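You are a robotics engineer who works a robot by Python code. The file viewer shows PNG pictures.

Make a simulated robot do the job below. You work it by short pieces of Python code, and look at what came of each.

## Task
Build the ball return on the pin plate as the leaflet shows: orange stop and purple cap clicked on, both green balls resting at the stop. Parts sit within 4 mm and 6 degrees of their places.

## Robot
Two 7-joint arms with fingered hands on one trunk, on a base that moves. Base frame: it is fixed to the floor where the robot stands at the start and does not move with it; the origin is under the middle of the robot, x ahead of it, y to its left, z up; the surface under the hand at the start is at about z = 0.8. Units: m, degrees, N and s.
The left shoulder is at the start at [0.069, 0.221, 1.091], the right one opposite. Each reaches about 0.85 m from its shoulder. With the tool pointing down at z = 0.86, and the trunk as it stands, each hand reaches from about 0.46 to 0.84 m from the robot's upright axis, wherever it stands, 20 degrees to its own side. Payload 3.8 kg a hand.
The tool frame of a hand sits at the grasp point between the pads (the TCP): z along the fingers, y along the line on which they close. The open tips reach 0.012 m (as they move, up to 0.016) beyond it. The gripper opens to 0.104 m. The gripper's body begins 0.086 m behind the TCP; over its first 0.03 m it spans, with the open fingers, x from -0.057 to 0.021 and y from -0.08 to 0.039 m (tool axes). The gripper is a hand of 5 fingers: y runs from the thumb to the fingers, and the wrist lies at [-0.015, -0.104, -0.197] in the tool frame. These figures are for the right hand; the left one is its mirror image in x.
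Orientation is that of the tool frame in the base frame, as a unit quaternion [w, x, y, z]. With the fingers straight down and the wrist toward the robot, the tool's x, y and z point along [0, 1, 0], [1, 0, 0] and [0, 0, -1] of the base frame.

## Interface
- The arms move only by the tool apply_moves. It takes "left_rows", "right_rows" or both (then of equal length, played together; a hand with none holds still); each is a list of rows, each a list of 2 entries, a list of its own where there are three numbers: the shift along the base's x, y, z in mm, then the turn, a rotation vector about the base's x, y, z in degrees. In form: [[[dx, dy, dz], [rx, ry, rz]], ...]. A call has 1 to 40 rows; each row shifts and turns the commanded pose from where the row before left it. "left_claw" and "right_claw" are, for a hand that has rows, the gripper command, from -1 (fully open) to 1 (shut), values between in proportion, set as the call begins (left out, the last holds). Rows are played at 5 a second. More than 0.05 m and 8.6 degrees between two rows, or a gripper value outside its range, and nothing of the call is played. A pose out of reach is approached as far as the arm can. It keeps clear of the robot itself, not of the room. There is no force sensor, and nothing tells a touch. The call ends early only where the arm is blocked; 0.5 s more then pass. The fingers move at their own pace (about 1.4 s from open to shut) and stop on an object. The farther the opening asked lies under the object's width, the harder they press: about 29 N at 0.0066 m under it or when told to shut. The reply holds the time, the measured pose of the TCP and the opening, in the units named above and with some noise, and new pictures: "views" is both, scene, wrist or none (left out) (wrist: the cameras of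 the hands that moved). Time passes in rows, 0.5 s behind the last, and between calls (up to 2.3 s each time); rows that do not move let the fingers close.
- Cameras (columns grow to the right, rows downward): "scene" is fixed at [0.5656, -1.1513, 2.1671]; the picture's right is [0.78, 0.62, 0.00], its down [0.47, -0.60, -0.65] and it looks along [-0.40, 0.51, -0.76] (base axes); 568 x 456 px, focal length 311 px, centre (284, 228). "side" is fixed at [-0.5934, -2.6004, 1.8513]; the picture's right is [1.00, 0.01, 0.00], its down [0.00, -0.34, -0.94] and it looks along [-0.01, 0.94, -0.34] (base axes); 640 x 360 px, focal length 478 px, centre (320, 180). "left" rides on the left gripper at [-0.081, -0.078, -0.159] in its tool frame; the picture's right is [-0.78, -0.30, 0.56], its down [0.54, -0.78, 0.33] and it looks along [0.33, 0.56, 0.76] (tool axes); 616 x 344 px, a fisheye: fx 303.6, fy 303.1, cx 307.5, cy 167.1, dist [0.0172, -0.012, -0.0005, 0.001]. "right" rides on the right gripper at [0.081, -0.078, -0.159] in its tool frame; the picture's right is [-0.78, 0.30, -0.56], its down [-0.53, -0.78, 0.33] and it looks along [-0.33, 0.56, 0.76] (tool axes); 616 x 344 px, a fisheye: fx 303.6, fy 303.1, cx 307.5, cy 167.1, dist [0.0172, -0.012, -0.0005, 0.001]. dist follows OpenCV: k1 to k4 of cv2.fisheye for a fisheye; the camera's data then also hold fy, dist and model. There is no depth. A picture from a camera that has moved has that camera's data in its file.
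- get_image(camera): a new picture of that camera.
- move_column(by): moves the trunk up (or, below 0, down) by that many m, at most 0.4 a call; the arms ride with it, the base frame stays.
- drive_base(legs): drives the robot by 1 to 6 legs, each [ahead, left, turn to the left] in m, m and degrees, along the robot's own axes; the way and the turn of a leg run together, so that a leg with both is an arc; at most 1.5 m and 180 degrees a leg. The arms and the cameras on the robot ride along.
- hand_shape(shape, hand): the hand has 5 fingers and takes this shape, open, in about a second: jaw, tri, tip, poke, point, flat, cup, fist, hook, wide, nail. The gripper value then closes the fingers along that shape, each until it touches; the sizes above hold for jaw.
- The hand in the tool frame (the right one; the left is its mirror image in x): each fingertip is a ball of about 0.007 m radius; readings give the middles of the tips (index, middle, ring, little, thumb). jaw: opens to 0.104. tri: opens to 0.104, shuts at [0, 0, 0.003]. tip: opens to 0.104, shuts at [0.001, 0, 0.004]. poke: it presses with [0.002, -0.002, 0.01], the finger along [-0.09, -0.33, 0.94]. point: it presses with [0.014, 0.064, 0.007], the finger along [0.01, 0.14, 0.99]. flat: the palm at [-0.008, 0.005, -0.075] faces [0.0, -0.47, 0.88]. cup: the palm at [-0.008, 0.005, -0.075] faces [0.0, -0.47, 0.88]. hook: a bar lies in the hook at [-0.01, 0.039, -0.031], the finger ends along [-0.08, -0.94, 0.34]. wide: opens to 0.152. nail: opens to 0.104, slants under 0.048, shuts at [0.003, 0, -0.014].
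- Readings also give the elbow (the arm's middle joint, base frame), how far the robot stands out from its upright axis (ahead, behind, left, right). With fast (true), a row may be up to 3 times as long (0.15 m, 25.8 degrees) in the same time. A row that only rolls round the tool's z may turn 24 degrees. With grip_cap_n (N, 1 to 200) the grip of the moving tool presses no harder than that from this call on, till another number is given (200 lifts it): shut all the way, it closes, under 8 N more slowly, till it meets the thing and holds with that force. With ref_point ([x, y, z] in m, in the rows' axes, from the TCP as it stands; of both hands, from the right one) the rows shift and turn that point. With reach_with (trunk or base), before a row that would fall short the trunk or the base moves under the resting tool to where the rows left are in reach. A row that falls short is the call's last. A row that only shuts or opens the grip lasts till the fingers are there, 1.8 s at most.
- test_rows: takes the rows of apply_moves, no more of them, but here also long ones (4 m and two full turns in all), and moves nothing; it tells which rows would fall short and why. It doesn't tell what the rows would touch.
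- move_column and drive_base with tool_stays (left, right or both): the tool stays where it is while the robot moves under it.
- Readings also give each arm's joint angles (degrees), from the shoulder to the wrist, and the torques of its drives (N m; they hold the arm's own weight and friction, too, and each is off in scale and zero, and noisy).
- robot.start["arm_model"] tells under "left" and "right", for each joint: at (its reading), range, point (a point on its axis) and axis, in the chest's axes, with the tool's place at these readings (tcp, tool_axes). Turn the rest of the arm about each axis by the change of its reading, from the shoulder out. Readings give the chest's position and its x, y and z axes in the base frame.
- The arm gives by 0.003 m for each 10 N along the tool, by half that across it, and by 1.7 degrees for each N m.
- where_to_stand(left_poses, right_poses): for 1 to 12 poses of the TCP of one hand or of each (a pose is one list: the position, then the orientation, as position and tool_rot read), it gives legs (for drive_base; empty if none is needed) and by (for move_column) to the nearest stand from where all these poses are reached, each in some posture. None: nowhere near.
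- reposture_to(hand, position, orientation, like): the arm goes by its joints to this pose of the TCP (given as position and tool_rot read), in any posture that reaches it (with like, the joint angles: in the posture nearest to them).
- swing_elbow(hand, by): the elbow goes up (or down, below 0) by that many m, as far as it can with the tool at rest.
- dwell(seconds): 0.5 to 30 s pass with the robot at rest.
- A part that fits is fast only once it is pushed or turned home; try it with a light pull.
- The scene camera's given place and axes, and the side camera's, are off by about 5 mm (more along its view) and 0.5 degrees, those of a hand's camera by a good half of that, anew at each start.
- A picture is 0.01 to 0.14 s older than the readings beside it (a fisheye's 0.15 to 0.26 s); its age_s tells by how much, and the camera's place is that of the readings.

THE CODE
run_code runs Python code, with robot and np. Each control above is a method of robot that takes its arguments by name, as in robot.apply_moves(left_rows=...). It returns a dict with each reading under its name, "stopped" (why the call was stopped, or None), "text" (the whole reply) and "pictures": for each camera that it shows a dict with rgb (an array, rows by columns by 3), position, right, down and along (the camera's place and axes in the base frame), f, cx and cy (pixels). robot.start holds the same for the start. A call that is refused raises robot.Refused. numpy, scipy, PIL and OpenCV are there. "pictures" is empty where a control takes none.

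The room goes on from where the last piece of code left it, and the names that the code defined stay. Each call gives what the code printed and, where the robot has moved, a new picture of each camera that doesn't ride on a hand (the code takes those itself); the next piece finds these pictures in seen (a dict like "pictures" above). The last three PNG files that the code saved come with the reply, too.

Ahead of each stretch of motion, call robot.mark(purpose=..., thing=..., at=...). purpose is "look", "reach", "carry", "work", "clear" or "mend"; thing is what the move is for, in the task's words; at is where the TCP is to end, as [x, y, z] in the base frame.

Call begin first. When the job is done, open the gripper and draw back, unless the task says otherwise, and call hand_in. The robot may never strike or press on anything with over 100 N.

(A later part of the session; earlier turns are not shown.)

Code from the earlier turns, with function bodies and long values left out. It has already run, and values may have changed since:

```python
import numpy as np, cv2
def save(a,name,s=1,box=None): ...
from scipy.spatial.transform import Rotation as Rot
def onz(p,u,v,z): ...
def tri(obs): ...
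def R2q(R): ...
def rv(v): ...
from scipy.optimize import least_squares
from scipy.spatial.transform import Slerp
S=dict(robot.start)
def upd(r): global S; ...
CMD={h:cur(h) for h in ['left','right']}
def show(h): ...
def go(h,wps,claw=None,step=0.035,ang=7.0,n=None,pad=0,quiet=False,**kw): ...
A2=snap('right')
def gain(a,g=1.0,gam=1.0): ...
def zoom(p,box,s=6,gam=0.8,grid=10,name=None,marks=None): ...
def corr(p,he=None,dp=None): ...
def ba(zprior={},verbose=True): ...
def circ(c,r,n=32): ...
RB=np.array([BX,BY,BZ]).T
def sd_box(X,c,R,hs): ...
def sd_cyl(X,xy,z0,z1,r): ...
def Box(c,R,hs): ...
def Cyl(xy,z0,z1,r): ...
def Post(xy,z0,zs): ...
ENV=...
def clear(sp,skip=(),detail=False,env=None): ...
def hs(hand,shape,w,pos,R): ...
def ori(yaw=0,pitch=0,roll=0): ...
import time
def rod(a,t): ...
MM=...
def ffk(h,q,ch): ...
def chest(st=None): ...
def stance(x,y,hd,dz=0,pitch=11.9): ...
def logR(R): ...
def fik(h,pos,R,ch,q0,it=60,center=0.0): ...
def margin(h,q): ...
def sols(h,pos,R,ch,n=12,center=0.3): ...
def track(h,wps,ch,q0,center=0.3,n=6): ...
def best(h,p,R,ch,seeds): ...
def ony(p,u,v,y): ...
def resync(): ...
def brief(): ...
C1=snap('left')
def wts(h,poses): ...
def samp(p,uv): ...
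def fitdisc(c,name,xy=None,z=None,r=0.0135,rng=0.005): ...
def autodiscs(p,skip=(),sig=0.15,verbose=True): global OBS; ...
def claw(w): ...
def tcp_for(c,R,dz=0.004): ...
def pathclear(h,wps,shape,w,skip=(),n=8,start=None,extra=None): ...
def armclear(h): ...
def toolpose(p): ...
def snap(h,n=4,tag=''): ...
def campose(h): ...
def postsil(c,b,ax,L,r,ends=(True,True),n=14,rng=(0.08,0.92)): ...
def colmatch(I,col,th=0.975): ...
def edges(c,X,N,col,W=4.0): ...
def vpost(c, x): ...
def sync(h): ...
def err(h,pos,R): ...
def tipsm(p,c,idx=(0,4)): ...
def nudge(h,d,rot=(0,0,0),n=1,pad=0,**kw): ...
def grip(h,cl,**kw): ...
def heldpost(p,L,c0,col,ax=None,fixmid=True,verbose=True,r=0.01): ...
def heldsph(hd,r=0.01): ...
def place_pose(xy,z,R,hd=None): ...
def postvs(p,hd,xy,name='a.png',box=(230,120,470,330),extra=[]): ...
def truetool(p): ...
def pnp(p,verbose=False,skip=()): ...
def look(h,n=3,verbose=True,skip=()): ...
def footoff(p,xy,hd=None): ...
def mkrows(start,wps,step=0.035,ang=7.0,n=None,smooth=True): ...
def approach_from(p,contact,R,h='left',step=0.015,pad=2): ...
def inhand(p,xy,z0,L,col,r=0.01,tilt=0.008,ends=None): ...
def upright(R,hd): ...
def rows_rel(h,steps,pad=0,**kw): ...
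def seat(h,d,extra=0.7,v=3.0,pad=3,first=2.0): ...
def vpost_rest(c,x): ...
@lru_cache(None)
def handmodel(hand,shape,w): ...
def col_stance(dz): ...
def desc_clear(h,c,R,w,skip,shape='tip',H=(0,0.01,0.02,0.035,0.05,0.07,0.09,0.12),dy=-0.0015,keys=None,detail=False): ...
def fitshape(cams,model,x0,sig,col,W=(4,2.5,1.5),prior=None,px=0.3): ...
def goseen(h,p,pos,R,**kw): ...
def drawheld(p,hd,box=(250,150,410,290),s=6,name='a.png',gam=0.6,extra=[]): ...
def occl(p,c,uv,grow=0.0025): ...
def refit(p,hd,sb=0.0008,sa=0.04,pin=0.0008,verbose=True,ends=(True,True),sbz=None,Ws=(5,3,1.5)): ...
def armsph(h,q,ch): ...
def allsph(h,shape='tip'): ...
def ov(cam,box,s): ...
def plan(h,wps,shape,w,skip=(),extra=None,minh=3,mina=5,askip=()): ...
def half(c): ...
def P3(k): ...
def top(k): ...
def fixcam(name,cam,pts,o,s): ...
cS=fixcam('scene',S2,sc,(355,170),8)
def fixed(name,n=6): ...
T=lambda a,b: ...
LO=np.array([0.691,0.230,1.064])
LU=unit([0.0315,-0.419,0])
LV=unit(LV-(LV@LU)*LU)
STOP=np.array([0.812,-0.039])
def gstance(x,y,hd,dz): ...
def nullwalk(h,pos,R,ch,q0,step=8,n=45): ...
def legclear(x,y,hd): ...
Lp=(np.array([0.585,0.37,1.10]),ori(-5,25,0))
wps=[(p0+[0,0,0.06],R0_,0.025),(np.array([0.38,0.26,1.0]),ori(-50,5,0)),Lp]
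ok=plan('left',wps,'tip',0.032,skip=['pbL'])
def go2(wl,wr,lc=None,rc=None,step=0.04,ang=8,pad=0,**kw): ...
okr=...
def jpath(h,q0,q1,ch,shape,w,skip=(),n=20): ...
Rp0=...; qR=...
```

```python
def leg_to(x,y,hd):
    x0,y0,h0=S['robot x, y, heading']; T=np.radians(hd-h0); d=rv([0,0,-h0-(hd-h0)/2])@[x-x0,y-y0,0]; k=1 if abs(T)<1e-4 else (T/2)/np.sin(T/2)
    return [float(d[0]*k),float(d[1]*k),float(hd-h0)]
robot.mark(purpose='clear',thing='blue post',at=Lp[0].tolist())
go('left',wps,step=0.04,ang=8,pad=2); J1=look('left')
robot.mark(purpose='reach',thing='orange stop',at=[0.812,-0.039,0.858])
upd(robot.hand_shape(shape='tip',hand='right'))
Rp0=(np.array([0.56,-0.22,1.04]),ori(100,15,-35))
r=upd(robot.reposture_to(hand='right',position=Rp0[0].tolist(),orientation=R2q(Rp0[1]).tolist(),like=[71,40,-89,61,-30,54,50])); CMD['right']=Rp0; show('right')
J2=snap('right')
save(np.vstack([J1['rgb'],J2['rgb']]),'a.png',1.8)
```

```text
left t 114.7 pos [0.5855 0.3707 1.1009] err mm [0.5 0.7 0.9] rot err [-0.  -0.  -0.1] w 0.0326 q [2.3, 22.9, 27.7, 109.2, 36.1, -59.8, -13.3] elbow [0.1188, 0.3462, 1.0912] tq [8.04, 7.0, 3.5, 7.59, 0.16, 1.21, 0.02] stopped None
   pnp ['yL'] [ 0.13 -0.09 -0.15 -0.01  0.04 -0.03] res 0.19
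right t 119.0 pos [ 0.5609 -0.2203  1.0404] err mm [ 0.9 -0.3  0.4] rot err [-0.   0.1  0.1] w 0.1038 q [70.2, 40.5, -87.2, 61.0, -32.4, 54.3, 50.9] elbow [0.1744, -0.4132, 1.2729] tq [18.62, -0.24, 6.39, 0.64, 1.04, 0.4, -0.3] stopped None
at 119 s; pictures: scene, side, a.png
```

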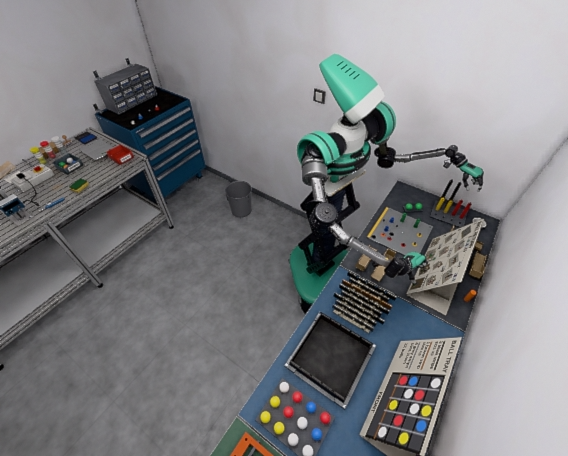

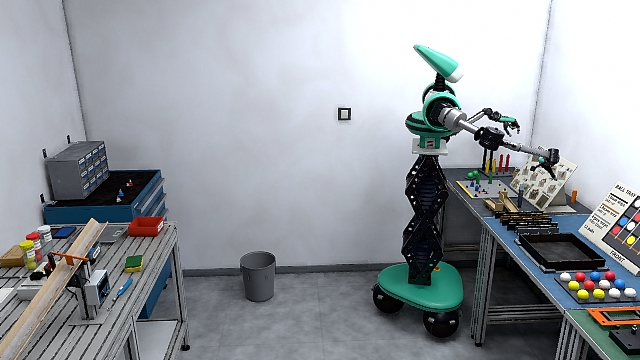

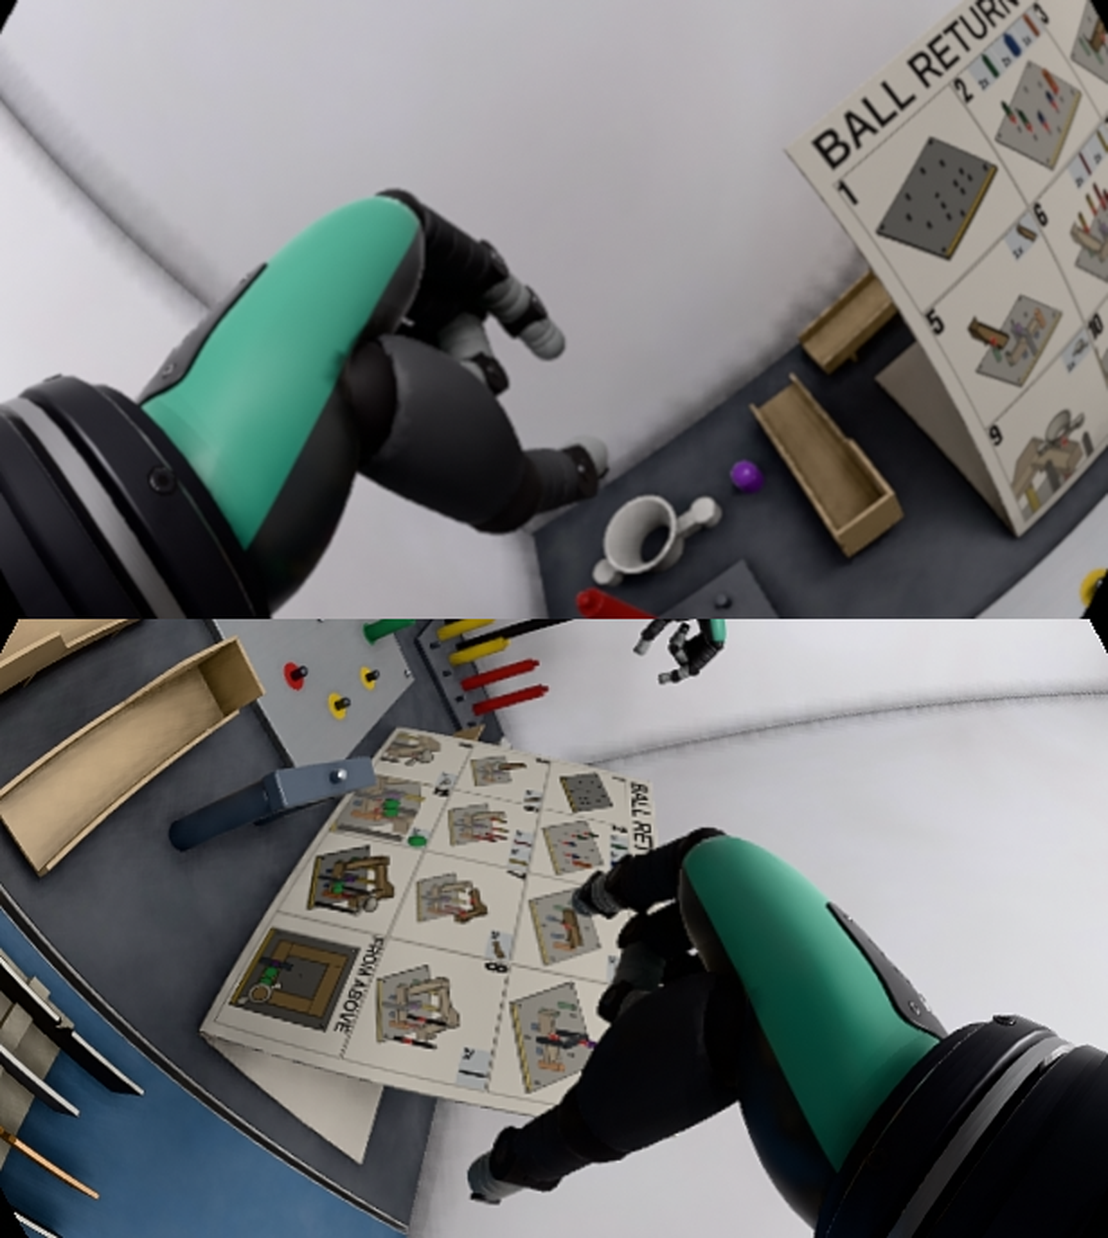

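```python
lg=leg_to(-0.004,0.055,26); print(lg)
r=upd(robot.drive_base(legs=[lg],tool_stays='both')); brief(); print(armclear('left'),armclear('right'))
```

```text
[-0.007259327085814977, 0.04637402523095971, 36.3]
{'t': 127.1, 'stopped': "stopped in leg 1: the robot was blocked (the scanner: something stands in the base's way); the commanded pose is now the measured one", 'robot x, y, heading': [-0.0016, 0.053, 23.6], 'chest position': [-0.0298, 0.0419, 1.3554], 'chest axes': [[0.9147, 0.4042, -0.0034], [-0.4042, 0.9147, 0.0001], [0.0032, 0.0013, 1.0]], 'stands out': [0.7, 0.35, 0.348, 0.648], 'trunk travel left (down, up)': [-0.425, 0.031]}
left [0.5843, 0.372, 1.1014] [0.159, 0.718, 0.662, 0.145] [37.3, 1.9, -14.3, 76.5, 26.7, -51.9, -16.5] [0.0956, 0.3433, 1.1401] 0.0326
right [0.5622, -0.2187, 1.0394] [0.287, -0.045, 0.945, 0.152] [49.0, 96.3, -83.8, 87.2, -1.7, 47.6, 28.5] [0.2172, -0.4107, 1.3596] 0.1038
{'wallL': 157.6, 'k1': 214.6, 'k2': 232.3} {'leaflet': 285.9, 'signsup': 292.5, 'strips': 299.2}
at 127 s; pictures: scene, side
```

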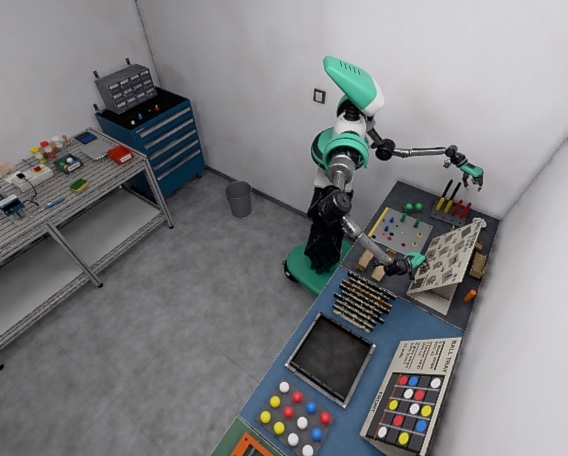

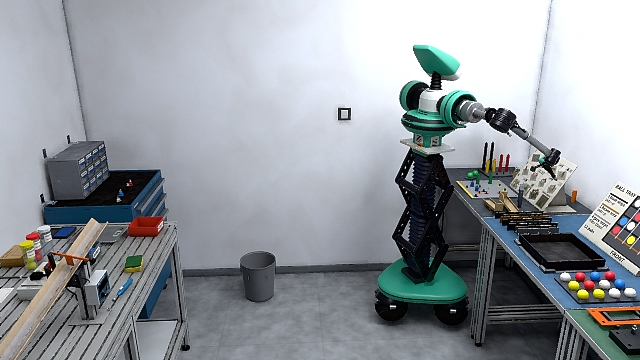

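```python
sync('left'); sync('right')
bx,by,bh=S['robot x, y, heading']
# leaflet's right edge and base plate from the close view
cJ=corr(J2); print(tri([(cJ,201/1.8,(1032-619)/1.8),(cS,355+408/8,170+995/8),(corr(A2),385/1.6,(1092-550)/1.6)]))
print('base corner',onz(cJ,362/1.8,(1163-619)/1.8,0.801).round(4),'bench back',onz(cJ,436/1.8,(1100-619)/1.8,0.799).round(4),onz(cJ,409/1.8,(1222-619)/1.8,0.799).round(4))
print('tl',tri([(corr(J1),784/1.8,150/1.8),(corr(C1),370+263/7,60+50/7),(cJ,653/1.8,(778-619)/1.8)]))
envT={k:ENV[k] for k in ['leaflet','bench','rampC','rampD','bridge','strips','sign','support','wallB','leafbase','rampB']}
def fullclear(h,q,ch,shape,w,env,extra=None):
    p,R,_,_=ffk(h,q,ch); sp=[armsph(h,q,ch),hs(h,shape,w,p,R)]
    if extra is not None: sp.append(np.c_[extra[:,:3]@R.T+p,extra[:,3]])
    sp=np.vstack(sp); return np.array([(f(sp[:,:3])-sp[:,3]).min() for f in env.values()])
for dz in (-0.06,-0.09,-0.12):
  ch=gstance(bx,by,bh,dz)
  for g in [(115,15,-45),(116,12,-45),(118,10,-45),(114,13,-48),(116,12,-50)]:
    R=ori(*g); pos=tcp_for([*STOP,0.857],R); q,ok=fik('right',pos,R,ch,np.array([97,60,-82,50,-27,66,51.]))
    if not ok: print(dz,g,'no'); continue
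    qs=nullwalk('right',pos,R,ch,q,step=14,n=8); cl=[fullclear('right',q,ch,'tip',0.036,envT) for q in qs]; i=int(np.argmax([c.min() for c in cl]))
    print(dz,g,qs[i].round(),{k:round(v*1000) for k,v in zip(envT,cl[i]) if v<0.04},'ok swivels',sum(c.min()>0.008 for c in cl),len(cl))
```

```text
(array([ 0.56884051, -0.20796741,  0.81913412]), [array([-0.4,  5. ]), array([-0.4, -0.9]), array([-2.3, -0.3])])
base corner [ 0.7655 -0.1806  0.801 ] bench back [ 0.8478 -0.0619  0.799 ] [ 0.8584 -0.1979  0.799 ]
tl (array([0.68743356, 0.23482108, 1.06658316]), [array([-0.6, -2. ]), array([0.2, 0.9]), array([-0.4,  0.1])])
-0.06 (115, 15, -45) [ 96.  56. -82.  43. -27.  68.  48.] {'leaflet': 14, 'support': 16, 'wallB': 34} ok swivels 13 16
-0.06 (116, 12, -45) [ 97.  56. -83.  43. -29.  68.  48.] {'leaflet': 10, 'support': 15, 'wallB': 34} ok swivels 7 15
-0.06 (118, 10, -45) [ 98.  55. -84.  41. -31.  70.  46.] {'leaflet': 8, 'support': 15, 'wallB': 33} ok swivels 0 15
-0.06 (114, 13, -48) [ 95.  60. -82.  50. -27.  61.  47.] {'leaflet': 12, 'support': 10, 'wallB': 35} ok swivels 12 16
-0.06 (116, 12, -50) [ 94.  60. -81.  50. -27.  62.  43.] {'leaflet': 14, 'support': 9, 'wallB': 34} ok swivels 13 16
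-0.09 (115, 15, -45) [106.  59. -93.  47. -22.  66.  50.] {'leaflet': 16, 'support': 16, 'wallB': 34} ok swivels 12 16
-0.09 (116, 12, -45) [102.  59. -83.  48. -32.  68.  52.] {'leaflet': 12, 'support': 15, 'wallB': 34} ok swivels 10 15
-0.09 (118, 10, -45) [103.  58. -83.  46. -33.  70.  50.] {'leaflet': 10, 'support': 15, 'wallB': 33} ok swivels 7 15
-0.09 (114, 13, -48) [106.  63. -92.  55. -23.  60.  48.] {'leaflet': 14, 'support': 10, 'wallB': 35} ok swivels 12 16
-0.09 (116, 12, -50) [105.  63. -92.  54. -23.  61.  45.] {'leaflet': 16, 'support': 9, 'wallB': 34} ok swivels 12 16
-0.12 (115, 15, -45) [ 117.   61. -103.   51.  -18.   66.   51.] {'leaflet': 18, 'support': 16, 'wallB': 34} ok swivels 10 16
-0.12 (116, 12, -45) [107.  61. -83.  51. -34.  69.  56.] {'leaflet': 14, 'support': 15, 'wallB': 34} ok swivels 9 15
-0.12 (118, 10, -45) [108.  60. -83.  49. -35.  71.  54.] {'leaflet': 11, 'support': 15, 'wallB': 33} ok swivels 7 15
-0.12 (114, 13, -48) [104.  65. -82.  57. -32.  62.  55.] {'leaflet': 14, 'support': 10, 'wallB': 35} ok swivels 11 16
-0.12 (116, 12, -50) [104.  65. -81.  57. -31.  63.  52.] {'leaflet': 16, 'support': 9, 'wallB': 34} ok swivels 11 16
at 127 s; pictures: none, as the robot has not moved
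```

```python
upd(robot.move_column(by=-0.2,tool_stays='both')); brief(); a,b=armclear('left'),armclear('right'); print(a,b)
qL=np.array(S['left_joint angles']); qL,o=fik('left',*Lp,gstance(bx,by,bh,-0.07),qL); cl=clear(armsph('left',qL,gstance(bx,by,bh,-0.07)),detail=3); print(qL.round(),o,cl)
if not S['stopped'] and min(cl.values())>25:
    upd(robot.move_column(by=-0.11,tool_stays='both')); brief(); print(armclear('left'),armclear('right'))
```

```text
{'t': 130.6, 'stopped': None, 'robot x, y, heading': [-0.0016, 0.053, 23.6], 'chest position': [0.0062, 0.059, 1.1517], 'chest axes': [[0.9055, 0.4002, -0.1411], [-0.4042, 0.9147, 0.0002], [0.1292, 0.0569, 0.99]], 'stands out': [0.7, 0.35, 0.348, 0.657], 'trunk travel left (down, up)': [-0.225, 0.231]}
left [0.5846, 0.371, 1.1026] [0.16, 0.717, 0.662, 0.147] [61.5, 0.7, -12.1, 90.4, 24.2, -80.4, -5.3] [0.1832, 0.376, 0.9956] 0.0326
right [0.5614, -0.2193, 1.0424] [0.288, -0.045, 0.944, 0.153] [56.3, 120.0, -61.3, 102.2, -8.2, 57.4, 53.8] [0.1638, -0.4041, 1.2388] 0.1038
{'wallL': 130.8, 'ball2': 131.0, 'bench': 131.9} {'rampD': 271.4, 'signsup': 284.8, 'leaflet': 289.3}
[ 85.  -1. -10.  89.  25. -95.  -1.] True {'ball2': np.float64(50.3), 'ball1': np.float64(76.8), 'bench': np.float64(80.8)}
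{'t': 133.1, 'stopped': None, 'robot x, y, heading': [-0.0016, 0.053, 23.6], 'chest position': [0.0496, 0.0774, 1.0314], 'chest axes': [[0.8728, 0.3858, -0.2989], [-0.4042, 0.9147, 0.0001], [0.2735, 0.1207, 0.9543]], 'stands out': [0.7, 0.35, 0.348, 0.659], 'trunk travel left (down, up)': [-0.115, 0.341]}
left [0.5843, 0.3712, 1.1026] [0.159, 0.718, 0.662, 0.146] [86.7, -1.4, -10.1, 90.5, 25.1, -95.8, -0.3] [0.2592, 0.3955, 0.9441] 0.0326
right [0.5613, -0.2198, 1.0424] [0.288, -0.045, 0.944, 0.152] [63.6, 132.7, -48.5, 100.2, -2.0, 69.8, 63.0] [0.1589, -0.3679, 1.1633] 0.1038
{'ball2': 49.0, 'ball1': 73.2, 'bench': 80.8} {'rampD': 140.2, 'bench': 165.4, 'plate': 185.6}
at 133 s; pictures: scene, side
```

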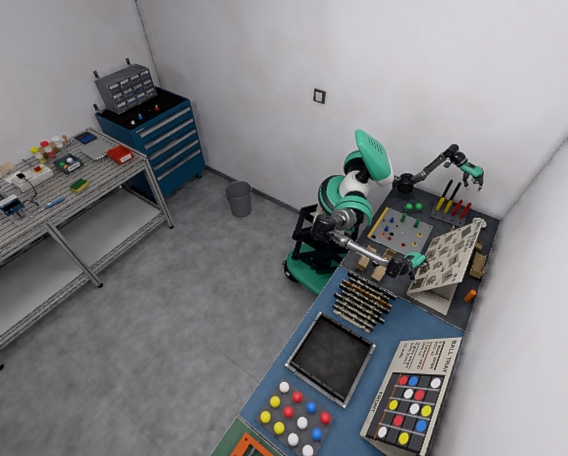

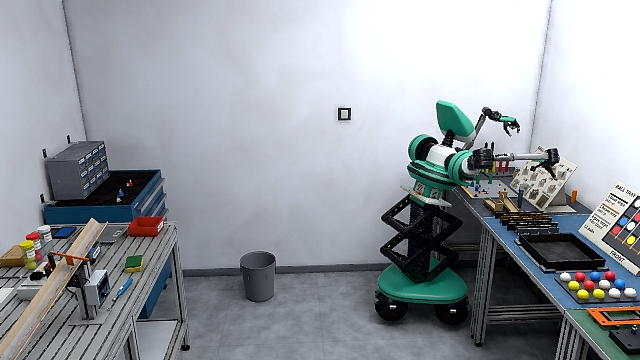

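```python
sync('left'); sync('right'); ch=chest()
from scipy.sparse import lil_matrix
def trajopt(h,q0,q1,ch,shape,w,env,want,N=10,init=None,extra=None,nfev=25,wc=60):
    m=MM[h]; Q=np.linspace(q0,q1,N+2) if init is None else np.array(init); N=len(Q)-2; want=np.array([want.get(k,want['*']) for k in env]); K=len(env)
    def seg(a,b):
        pa,Ra,_,_=ffk(h,a,ch); pb,Rb,_,_=ffk(h,b,ch)
        c=[np.maximum(0,want-fullclear(h,q,ch,shape,w,env,extra))*wc for q in ((a+b)/2,b)]
        return np.r_[(pb-pa)*4,logR(Rb@Ra.T)*0.8,np.radians(b-a)*0.3,c[0],c[1]]
    L=13+2*K
    def f(x):
        Z=np.vstack([q0,x.reshape(N,7),q1]); return np.concatenate([seg(Z[i],Z[i+1]) for i in range(N+1)])
    Sp=lil_matrix((L*(N+1),7*N))
    for i in range(N): Sp[L*i:L*(i+2),7*i:7*i+7]=1
    lo=np.tile(m['rng'][:,0]+6,N); hi=np.tile(m['rng'][:,1]-6,N); lo[3::7]=25
    s=least_squares(f,np.clip(Q[1:-1].ravel(),lo+0.01,hi-0.01),jac_sparsity=Sp,bounds=(lo,hi),max_nfev=nfev,x_scale=10,diff_step=None)
    return np.vstack([q0,s.x.reshape(N,7),q1])
Rg=ori(115,14,-46); pg=tcp_for([*STOP,0.857],Rg); q0=np.array(S['right_joint angles'])
envT2=dict(envT); envT2['stop']=ENV['stop']
way=[CMD['right'],(np.array([0.68,-0.25,0.95]),ori(105,15,-42)),(np.array([0.76,-0.16,0.90]),ori(110,15,-46)),(np.array([0.80,-0.07,0.885]),ori(113,14,-48)),(pg,Rg)]
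Q=[q0]
for a,b in zip(way[:-1],way[1:]):
    sl=Slerp([0,1],Rot.from_matrix([a[1],b[1]]))
    for t in (1/3,2/3,1): Q.append(fik('right',a[0]+(b[0]-a[0])*t,sl(t).as_matrix(),ch,Q[-1])[0])
t0=time.time(); Q=trajopt('right',q0,Q[-1],ch,'tip',0.038,envT2,{'*':0.025,'stop':0.006,'support':0.017,'leaflet':0.018},init=Q); print(time.time()-t0)
def rep(h,Q,ch,shape,w,env,extra=None):
    for q in Q:
        p,R,_,_=ffk(h,q,ch); c=fullclear(h,q,ch,shape,w,env,extra); print(p.round(3),q.round(),{k:round(v*1000) for k,v in zip(env,c) if v<0.03})
rep('right',Q,ch,'tip',0.038,envT2)
```

```text
23.23437190055847
[ 0.562 -0.22   1.041] [ 64. 133. -48. 100.  -2.  70.  63.] {}
[ 0.603 -0.231  1.019] [ 61. 124. -48.  93.  -6.  69.  61.] {}
[ 0.643 -0.242  0.996] [ 59. 115. -46.  85. -10.  69.  60.] {}
[ 0.682 -0.252  0.973] [ 57. 106. -42.  76. -15.  70.  58.] {'leaflet': 20}
[ 0.718 -0.252  0.95 ] [ 58.  97. -39.  69. -22.  70.  58.] {'leaflet': 18}
[ 0.751 -0.232  0.931] [ 58.  88. -33.  64. -32.  69.  59.] {'leaflet': 21}
[ 0.771 -0.203  0.919] [ 62.  80. -31.  62. -40.  69.  60.] {'leaflet': 18}
[ 0.783 -0.169  0.914] [ 65.  75. -31.  61. -46.  69.  62.] {'leaflet': 21}
[ 0.795 -0.136  0.909] [ 69.  69. -31.  59. -50.  70.  63.] {'leaflet': 30, 'support': 28}
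[ 0.805 -0.105  0.904] [ 72.  64. -32.  56. -54.  70.  62.] {'leaflet': 21, 'support': 18}
[ 0.808 -0.077  0.898] [ 75.  60. -34.  54. -54.  72.  60.] {'leaflet': 18, 'support': 18, 'stop': 23}
[ 0.808 -0.049  0.894] [ 80.  57. -40.  51. -53.  74.  57.] {'leaflet': 18, 'support': 19, 'stop': 15}
[ 0.81  -0.041  0.86 ] [ 76.  53. -34.  50. -61.  74.  58.] {'leaflet': 12, 'rampC': 15, 'support': 14, 'stop': 5}
at 133 s; pictures: none, as the robot has not moved
```

```python
WP=[ffk('right',q,ch)[:2] for q in Q]
def simtrack(h,wps,ch,q0,shape,w,env,extra=None,verbose=True):
    out=track(h,wps,ch,q0,center=0,n=3); m=1
    for (q,ok),wp in zip(out,wps):
        c=fullclear(h,q,ch,shape,w,env,extra); m=min(m,c.min() if ok else -1)
        if verbose: print(np.round(wp[0],3),q.round(),ok,{k:round(v*1000) for k,v in zip(env,c) if v<0.03})
    return m
m=simtrack('right',WP[1:8],ch,q0,'tip',0.045,envT2)
rows=mkrows(CMD['right'],WP[1:8],step=0.025); r=robot.test_rows(right_rows=rows); print(len(rows),r['text'][:200])
if m>0.012 and 'every row' in r['text']:
    go('right',WP[1:8],claw=claw(0.038),step=0.025,pad=4,grip_cap_n=15)
    print({k:round(v*1000) for k,v in zip(envT2,fullclear('right',np.array(S['right_joint angles']),chest(),'tip',0.038,envT2))})
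    K1=snap('right'); save(gain(K1['rgb'],1,0.7),'a.png',2)
```

```text
[ 0.603 -0.231  1.019] [ 60. 125. -47.  93.  -4.  69.  60.] True {}
[ 0.643 -0.242  0.996] [ 55. 117. -45.  85.  -7.  69.  57.] True {}
[ 0.682 -0.252  0.973] [ 51. 109. -40.  76. -11.  70.  55.] True {'leaflet': 18}
[ 0.718 -0.252  0.95 ] [ 46.  99. -31.  69. -18.  69.  55.] True {'leaflet': 17}
[ 0.751 -0.232  0.931] [ 47.  86. -21.  64. -34.  70.  60.] True {'leaflet': 21}
[ 0.771 -0.203  0.919] [ 56.  78. -21.  62. -45.  71.  62.] True {'leaflet': 18}
[ 0.783 -0.169  0.914] [ 61.  73. -23.  61. -50.  71.  64.] True {'leaflet': 21}
15 every row is in reach
right fingertips at the last pose, as now bent (base frame): [[0.772, -0.112, 0.928], [0.761, -0.188, 0.95], [0.768, -0.194, 0.966], [0.772, -0.198, 0.977], [0.8, -0.222, 0.896]]
right t 136.9 pos [ 0.7838 -0.1665  0.913 ] err mm [ 1.3  2.3 -0.9] rot err [ 0.2 -0.  -0.2] w 0.0364 q [61.0, 71.8, -22.5, 61.4, -51.1, 70.5, 64.3] elbow [0.3659, -0.322, 0.9624] tq [12.64, 9.56, 6.45, 2.33, 1.14, -0.02, -0.31] stopped None
{'leaflet': 22, 'bench': 87, 'rampC': 77, 'rampD': 74, 'bridge': 154, 'strips': 54, 'sign': 78, 'support': 40, 'wallB': 73, 'leafbase': 98, 'rampB': 217, 'stop': 96}
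at 137 s; pictures: scene, side, a.png
```

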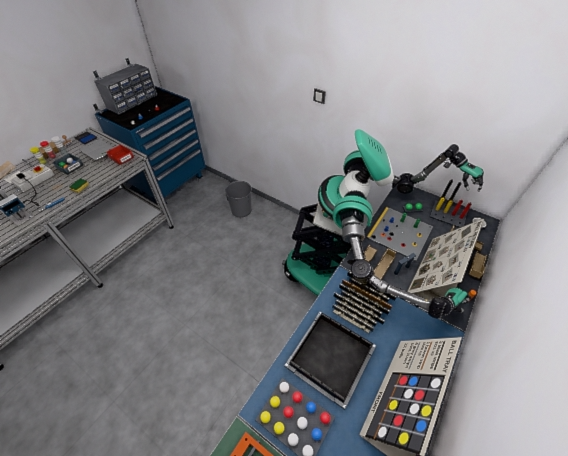

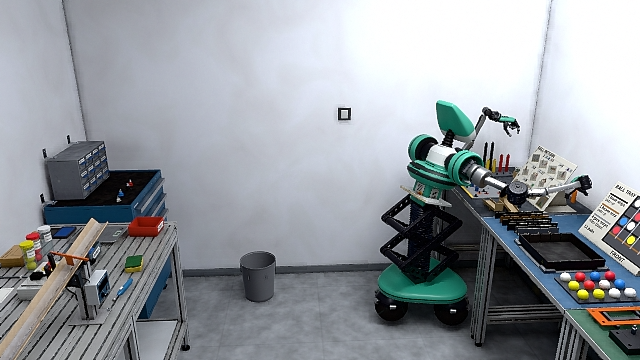

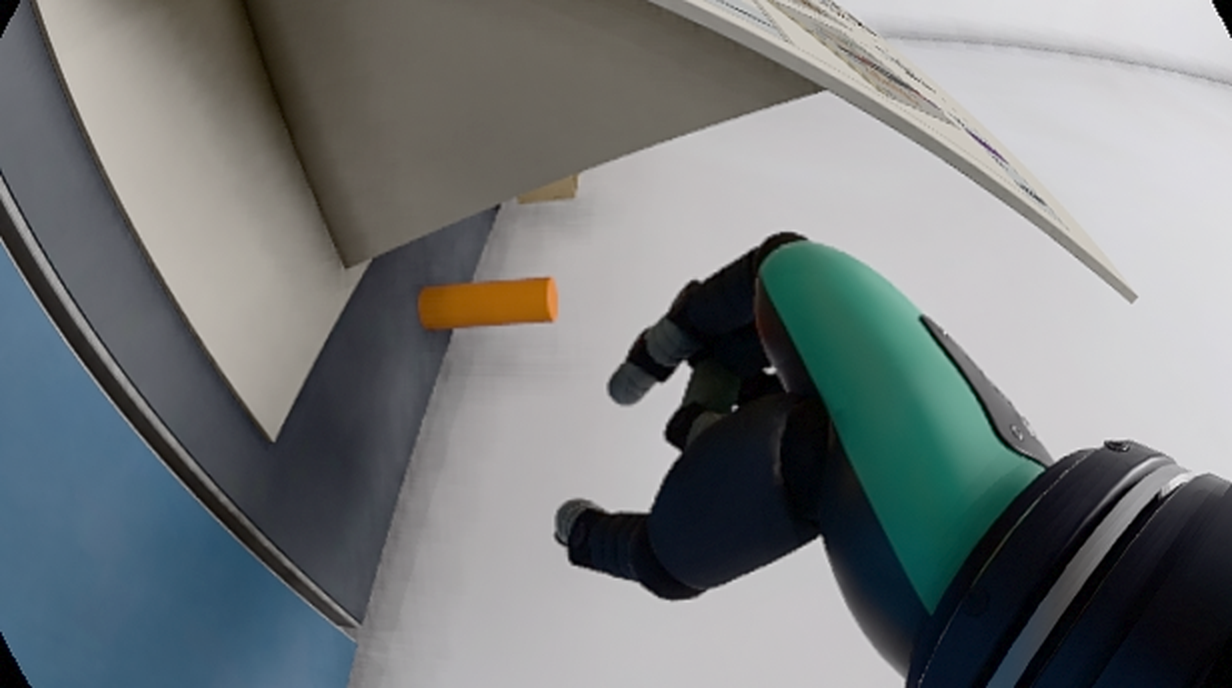

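```python
autodiscs(J2); s=ba(zprior={'d':(0.808,5)}); c=corr(K1)
ZT=0.7995
x,sd,info,M=fitshape([c],vpost_rest,[*STOP,ZT,0.073,0.012],[0.005,0.005,0.0015,0.004,0.002],'o',W=(6,3,1.5)); print((x*1000).round(1),(sd*1000).round(1),info)
def seg(a,b,n=12): return np.linspace(a,b,n)
sup=lambda a,b,c_:np.array([0.712,0.022,0.9])+RB@rv([0,-15,0])@[a,b,c_]
TRm=LO+0.42*LU
mk=[circ(x[:3],x[4]),circ(x[:3]+[0,0,x[3]],x[4]),seg(TRm,TRm+0.302*LV),seg(TRm,LO),seg(sup(0,-0.125,-0.103),sup(0,-0.125,0.103)),seg(sup(0,-0.125,-0.103),sup(0,0.125,-0.103))]+tipsm(K1,c)
zoom(c,(0,0,616,344),2,name='a.png',gam=0.7,marks=mk)
zoom(c,(190,70,330,210),6,name='b.png',gam=0.7,marks=mk)
```

```text
{'gF': ([0.1, 2.7], 13.2, 35), 'yL': ([0.1, 1.2], 13.3, 27), 'yR': ([0.1, 1.4], 13.3, 33), 'rF': ([0.3, 3.7], 13.3, 43)}
rms 0.42 HE L [ 0.3   3.08  3.73 -0.06  0.    0.09] R [-1.71 -1.04 -4.39 -0.04  0.12 -0.05] sd [0.83 0.64 1.06 0.09 0.06 0.07 1.4  1.3  1.47 0.13 0.18 0.15]
{'E': (np.float64(0.8211), np.float64(2.0)), 'd': (np.float64(0.8095), np.float64(1.2)), 'k': (np.float64(0.8108), np.float64(1.6)), 's': (np.float64(0.8125), np.float64(1.4)), 't': (np.float64(0.8215), np.float64(1.3))}
[809.2 -37.1 799.6  74.   12. ] [1.6 2.3 1.2 4.  0.1] (35, 35, 0.12)
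at 137 s; pictures: a.png, b.png
```

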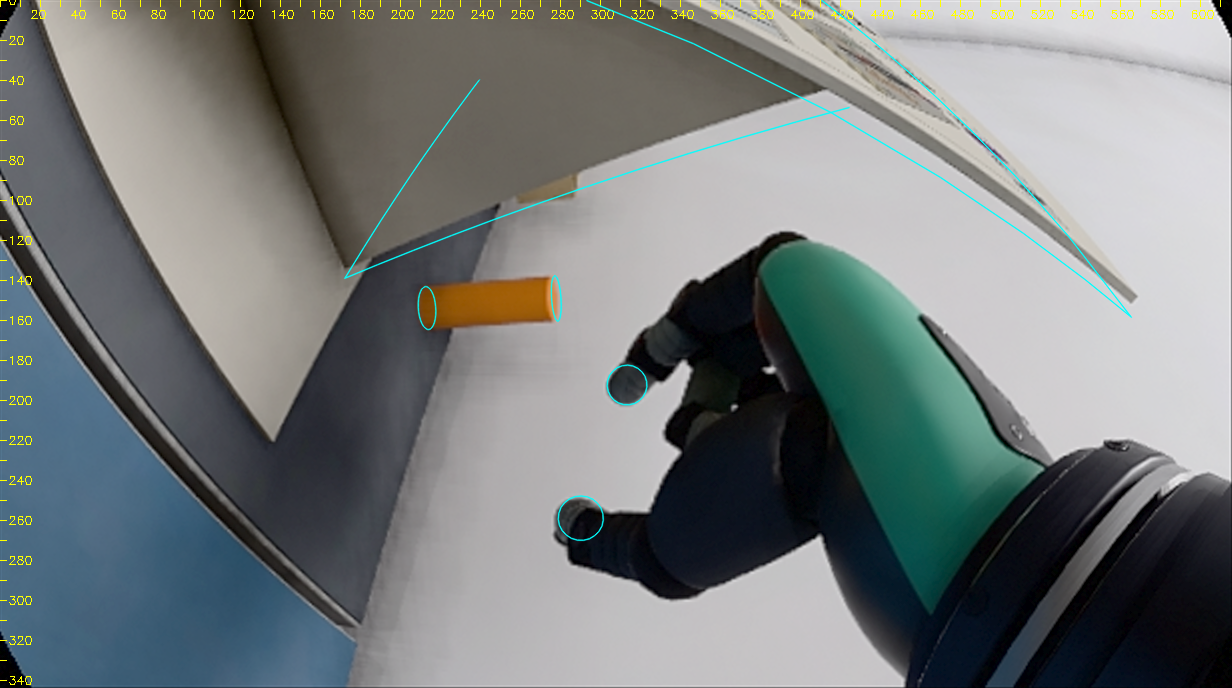

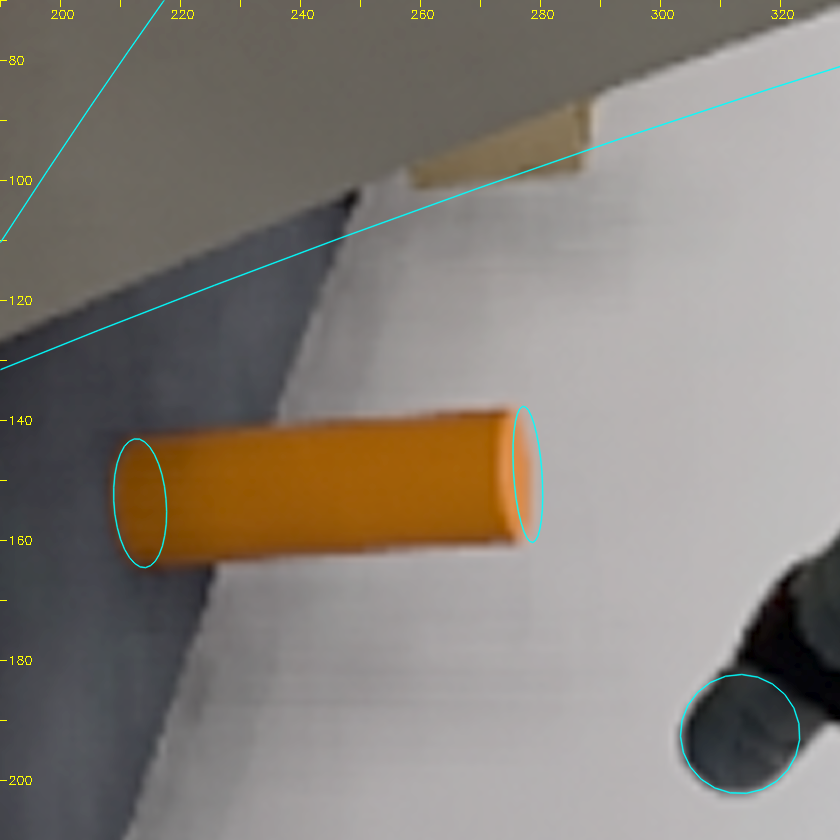

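```python
STOP=np.array([x[0],x[1]]); ENV['stop']=Cyl(STOP,0.8,0.872,0.012); envT2['stop']=ENV['stop']
pg=tcp_for([*STOP,0.856],Rg); dS=np.r_[STOP-[0.812,-0.039],0]
W2=[(p+dS*t,R) for (p,R),t in zip(WP[8:12],(0.3,0.6,1,1))]
ch=chest(); qn=np.array(S['right_joint angles']); pn,Rn,Pn,_=ffk('right',qn,ch)
qs=nullwalk('right',pn,Rn,ch,qn,step=6,n=14)
for dzE in (0.0,0.06,0.11):
    q=min(qs,key=lambda q:abs(ffk('right',q,ch)[2][3][2]-Pn[3][2]-dzE)); print('elbow +',dzE,q.round()); m=simtrack('right',W2+[(pg,Rg)],ch,q,'tip',0.037,envT2)
```

```text
elbow + 0.0 [ 61.  72. -22.  61. -51.  70.  64.]
[ 0.794 -0.135  0.909] [ 65.  67. -25.  60. -54.  71.  64.] True {'leaflet': 29, 'support': 27}
[ 0.803 -0.104  0.904] [ 69.  62. -27.  57. -57.  71.  63.] True {'leaflet': 19, 'support': 16}
[ 0.806 -0.075  0.898] [ 72.  59. -28.  55. -58.  73.  61.] True {'leaflet': 15, 'rampC': 28, 'support': 15, 'stop': 24}
[ 0.805 -0.047  0.894] [ 75.  55. -30.  52. -60.  75.  60.] True {'leaflet': 15, 'rampC': 21, 'support': 16, 'stop': 16}
[ 0.807 -0.039  0.859] [ 74.  53. -32.  52. -62.  73.  59.] True {'leaflet': 10, 'rampC': 11, 'strips': 28, 'support': 11, 'stop': 6}
elbow + 0.06 [105.  80. -86.  61. -26.  63.  54.]
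[ 0.794 -0.135  0.909] [105.  76. -86.  60. -25.  63.  53.] True {'leaflet': 29, 'support': 27}
[ 0.803 -0.104  0.904] [104.  72. -86.  57. -24.  62.  51.] True {'leaflet': 19, 'support': 16}
[ 0.806 -0.075  0.898] [103.  68. -86.  55. -23.  63.  49.] True {'leaflet': 15, 'support': 15, 'stop': 24}
[ 0.805 -0.047  0.894] [103.  64. -86.  52. -23.  66.  48.] True {'leaflet': 15, 'support': 16, 'stop': 16}
[ 0.807 -0.039  0.859] [101.  62. -88.  52. -24.  63.  48.] True {'leaflet': 14, 'support': 11, 'stop': 6}
elbow + 0.11 [105.  80. -86.  61. -26.  63.  54.]
[ 0.794 -0.135  0.909] [105.  76. -86.  60. -25.  63.  53.] True {'leaflet': 29, 'support': 27}
[ 0.803 -0.104  0.904] [104.  72. -86.  57. -24.  62.  51.] True {'leaflet': 19, 'support': 16}
[ 0.806 -0.075  0.898] [103.  68. -86.  55. -23.  63.  49.] True {'leaflet': 15, 'support': 15, 'stop': 24}
[ 0.805 -0.047  0.894] [103.  64. -86.  52. -23.  66.  48.] True {'leaflet': 15, 'support': 16, 'stop': 16}
[ 0.807 -0.039  0.859] [101.  62. -88.  52. -24.  63.  48.] True {'leaflet': 14, 'support': 11, 'stop': 6}
at 137 s; pictures: none, as the robot has not moved
```

```python
upd(robot.swing_elbow(hand='right',by=0.05)); show('right')
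m=simtrack('right',W2+[(pg,Rg)],chest(),np.array(S['right_joint angles']),'tip',0.037,envT2,verbose=False); print(m)
if m>0.004:
    go('right',W2,step=0.018,pad=4)
    print({k:round(v*1000) for k,v in zip(envT2,fullclear('right',np.array(S['right_joint angles']),chest(),'tip',0.037,envT2))})
    K2=snap('right'); c=corr(K2)
    x,sd,info,M=fitshape([corr(K1),c],vpost_rest,[*STOP,0.8005,0.072,0.012],[0.005,0.005,0.0015,0.002,0.0005],'o'); print((x*1000).round(1),(sd*1000).round(1),info)
    x,sd,info,M=fitshape([c],vpost_rest,x,[0.005,0.005,0.001,0,0.0001],'o'); print((x*1000).round(1),(sd*1000).round(1),info)
    zoom(c,(130,100,400,330),4,name='a.png',gam=0.7,marks=[circ(x[:3],x[4]),circ(x[:3]+[0,0,x[3]],x[4])]+tipsm(K2,c))
```

```text
right t 138.6 pos [ 0.7834 -0.167   0.9132] err mm [ 0.9  1.8 -0.7] rot err [ 0.2 -0.  -0.2] w 0.0364 q [92.8, 79.3, -71.0, 61.1, -30.0, 64.1, 55.9] elbow [0.3607, -0.3332, 1.0119] tq [12.89, 1.58, 7.16, 0.12, 0.92, 0.05, -0.31] stopped None
0.005623300854148275
right t 141.2 pos [ 0.8083 -0.0443  0.8935] err mm [ 3.6  2.9 -0.7] rot err [ 0.   0.1 -0.1] w 0.0364 q [93.7, 61.3, -70.0, 50.0, -32.5, 67.8, 51.2] elbow [0.4173, -0.2661, 0.9942] tq [17.28, 2.04, 5.9, 1.32, 1.14, 0.16, -0.32] stopped None
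{'leaflet': 16, 'bench': 76, 'rampC': 69, 'rampD': 86, 'bridge': 93, 'strips': 80, 'sign': 159, 'support': 19, 'wallB': 36, 'leafbase': 90, 'rampB': 99, 'stop': 13}
[808.4 -38.4 800.2  72.2  11.9] [1.5 2.3 1.2 2.  0.1] (37, 37, 0.13)
[808.4 -38.4 800.2  72.2  11.9] [5.  5.  1.  0.  0.1] (0, 0, None)
at 141 s; pictures: scene, side, a.png
```

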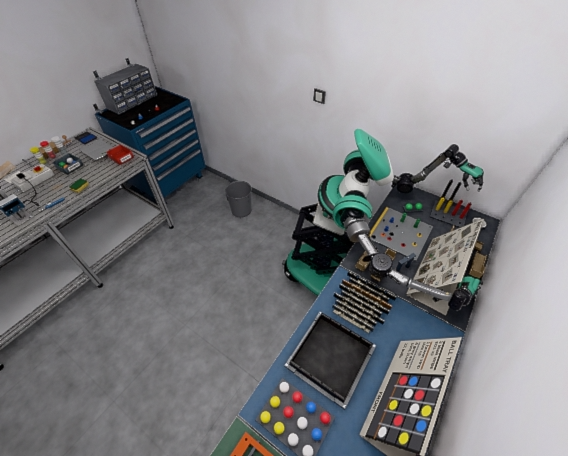

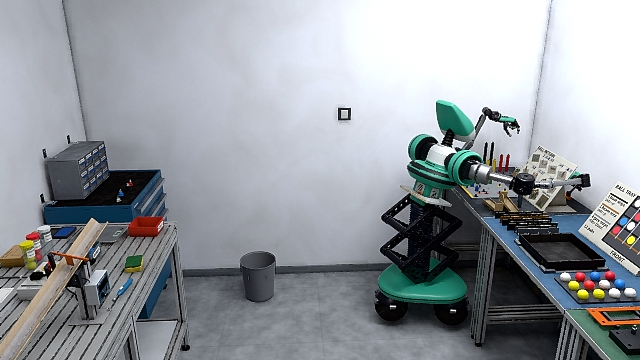

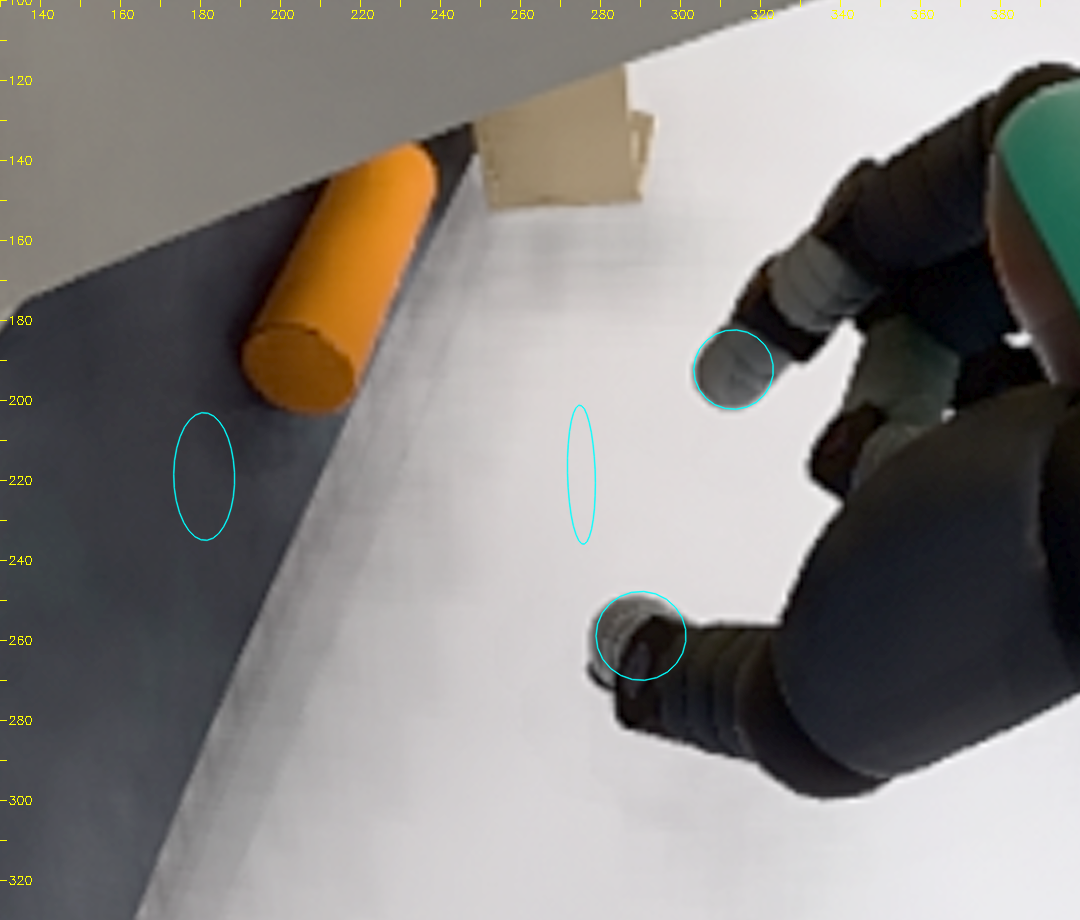

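```python
brief()
K2=snap('right',6); c=corr(K2)
print('near end',onz(c,205,192,0.8125).round(4),'far end',onz(c,229,143,0.8125).round(4))
S4=fixed('scene'); D4=fixed('side')
save(gain(K2['rgb'],1,0.7),'a.png',2)
m=np.vstack([hs('right','tip',0.036,*campose('right'))])
a=zoom(S4,(430,255,500,325),9,gam=0.7); b=zoom(D4,(540,160,610,230),9,gam=0.8); save(np.hstack([a,b]),'b.png')
rows=mkrows((WP[7][0],WP[7][1]),W2,step=0.018); print(np.cumsum([r[0] for r in rows],0).round(1)+WP[7][0]*1000)
```

```text
{'t': 141.2, 'stopped': None, 'robot x, y, heading': [-0.0016, 0.053, 23.6], 'chest position': [0.0474, 0.0777, 1.0329], 'chest axes': [[0.8738, 0.3862, -0.2955], [-0.4043, 0.9146, 0.0001], [0.2703, 0.1193, 0.9553]], 'stands out': [0.719, 0.35, 0.348, 0.625], 'trunk travel left (down, up)': [-0.115, 0.341]}
left [0.5839, 0.3711, 1.1012] [0.159, 0.717, 0.663, 0.146] [85.9, -1.4, -10.2, 90.6, 25.1, -95.4, -0.5] [0.2557, 0.3991, 0.9452] 0.0326
right [0.8083, -0.0443, 0.8935] [0.366, -0.147, 0.893, 0.218] [93.7, 61.3, -70.0, 50.0, -32.5, 67.8, 51.2] [0.4173, -0.2661, 0.9942] 0.0364
near end [ 0.8009 -0.0124  0.8125] far end [0.7902 0.0627 0.8125]
[[ 783.94944091 -164.57714205  913.18199662]
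 [ 788.24944091 -151.87714205  911.18199662]
 [ 793.74944091 -134.87714205  908.58199662]
 [ 798.94944091 -117.77714205  905.78199662]
 [ 802.84944091 -100.47714205  902.88199662]
 [ 804.74944091  -82.87714205  899.68199662]
 [ 805.14944091  -65.07714205  896.78199662]
 [ 804.94944091  -51.67714205  894.78199662]
 [ 804.74944091  -47.27714205  894.18199662]]
at 141 s; pictures: a.png, b.png
```

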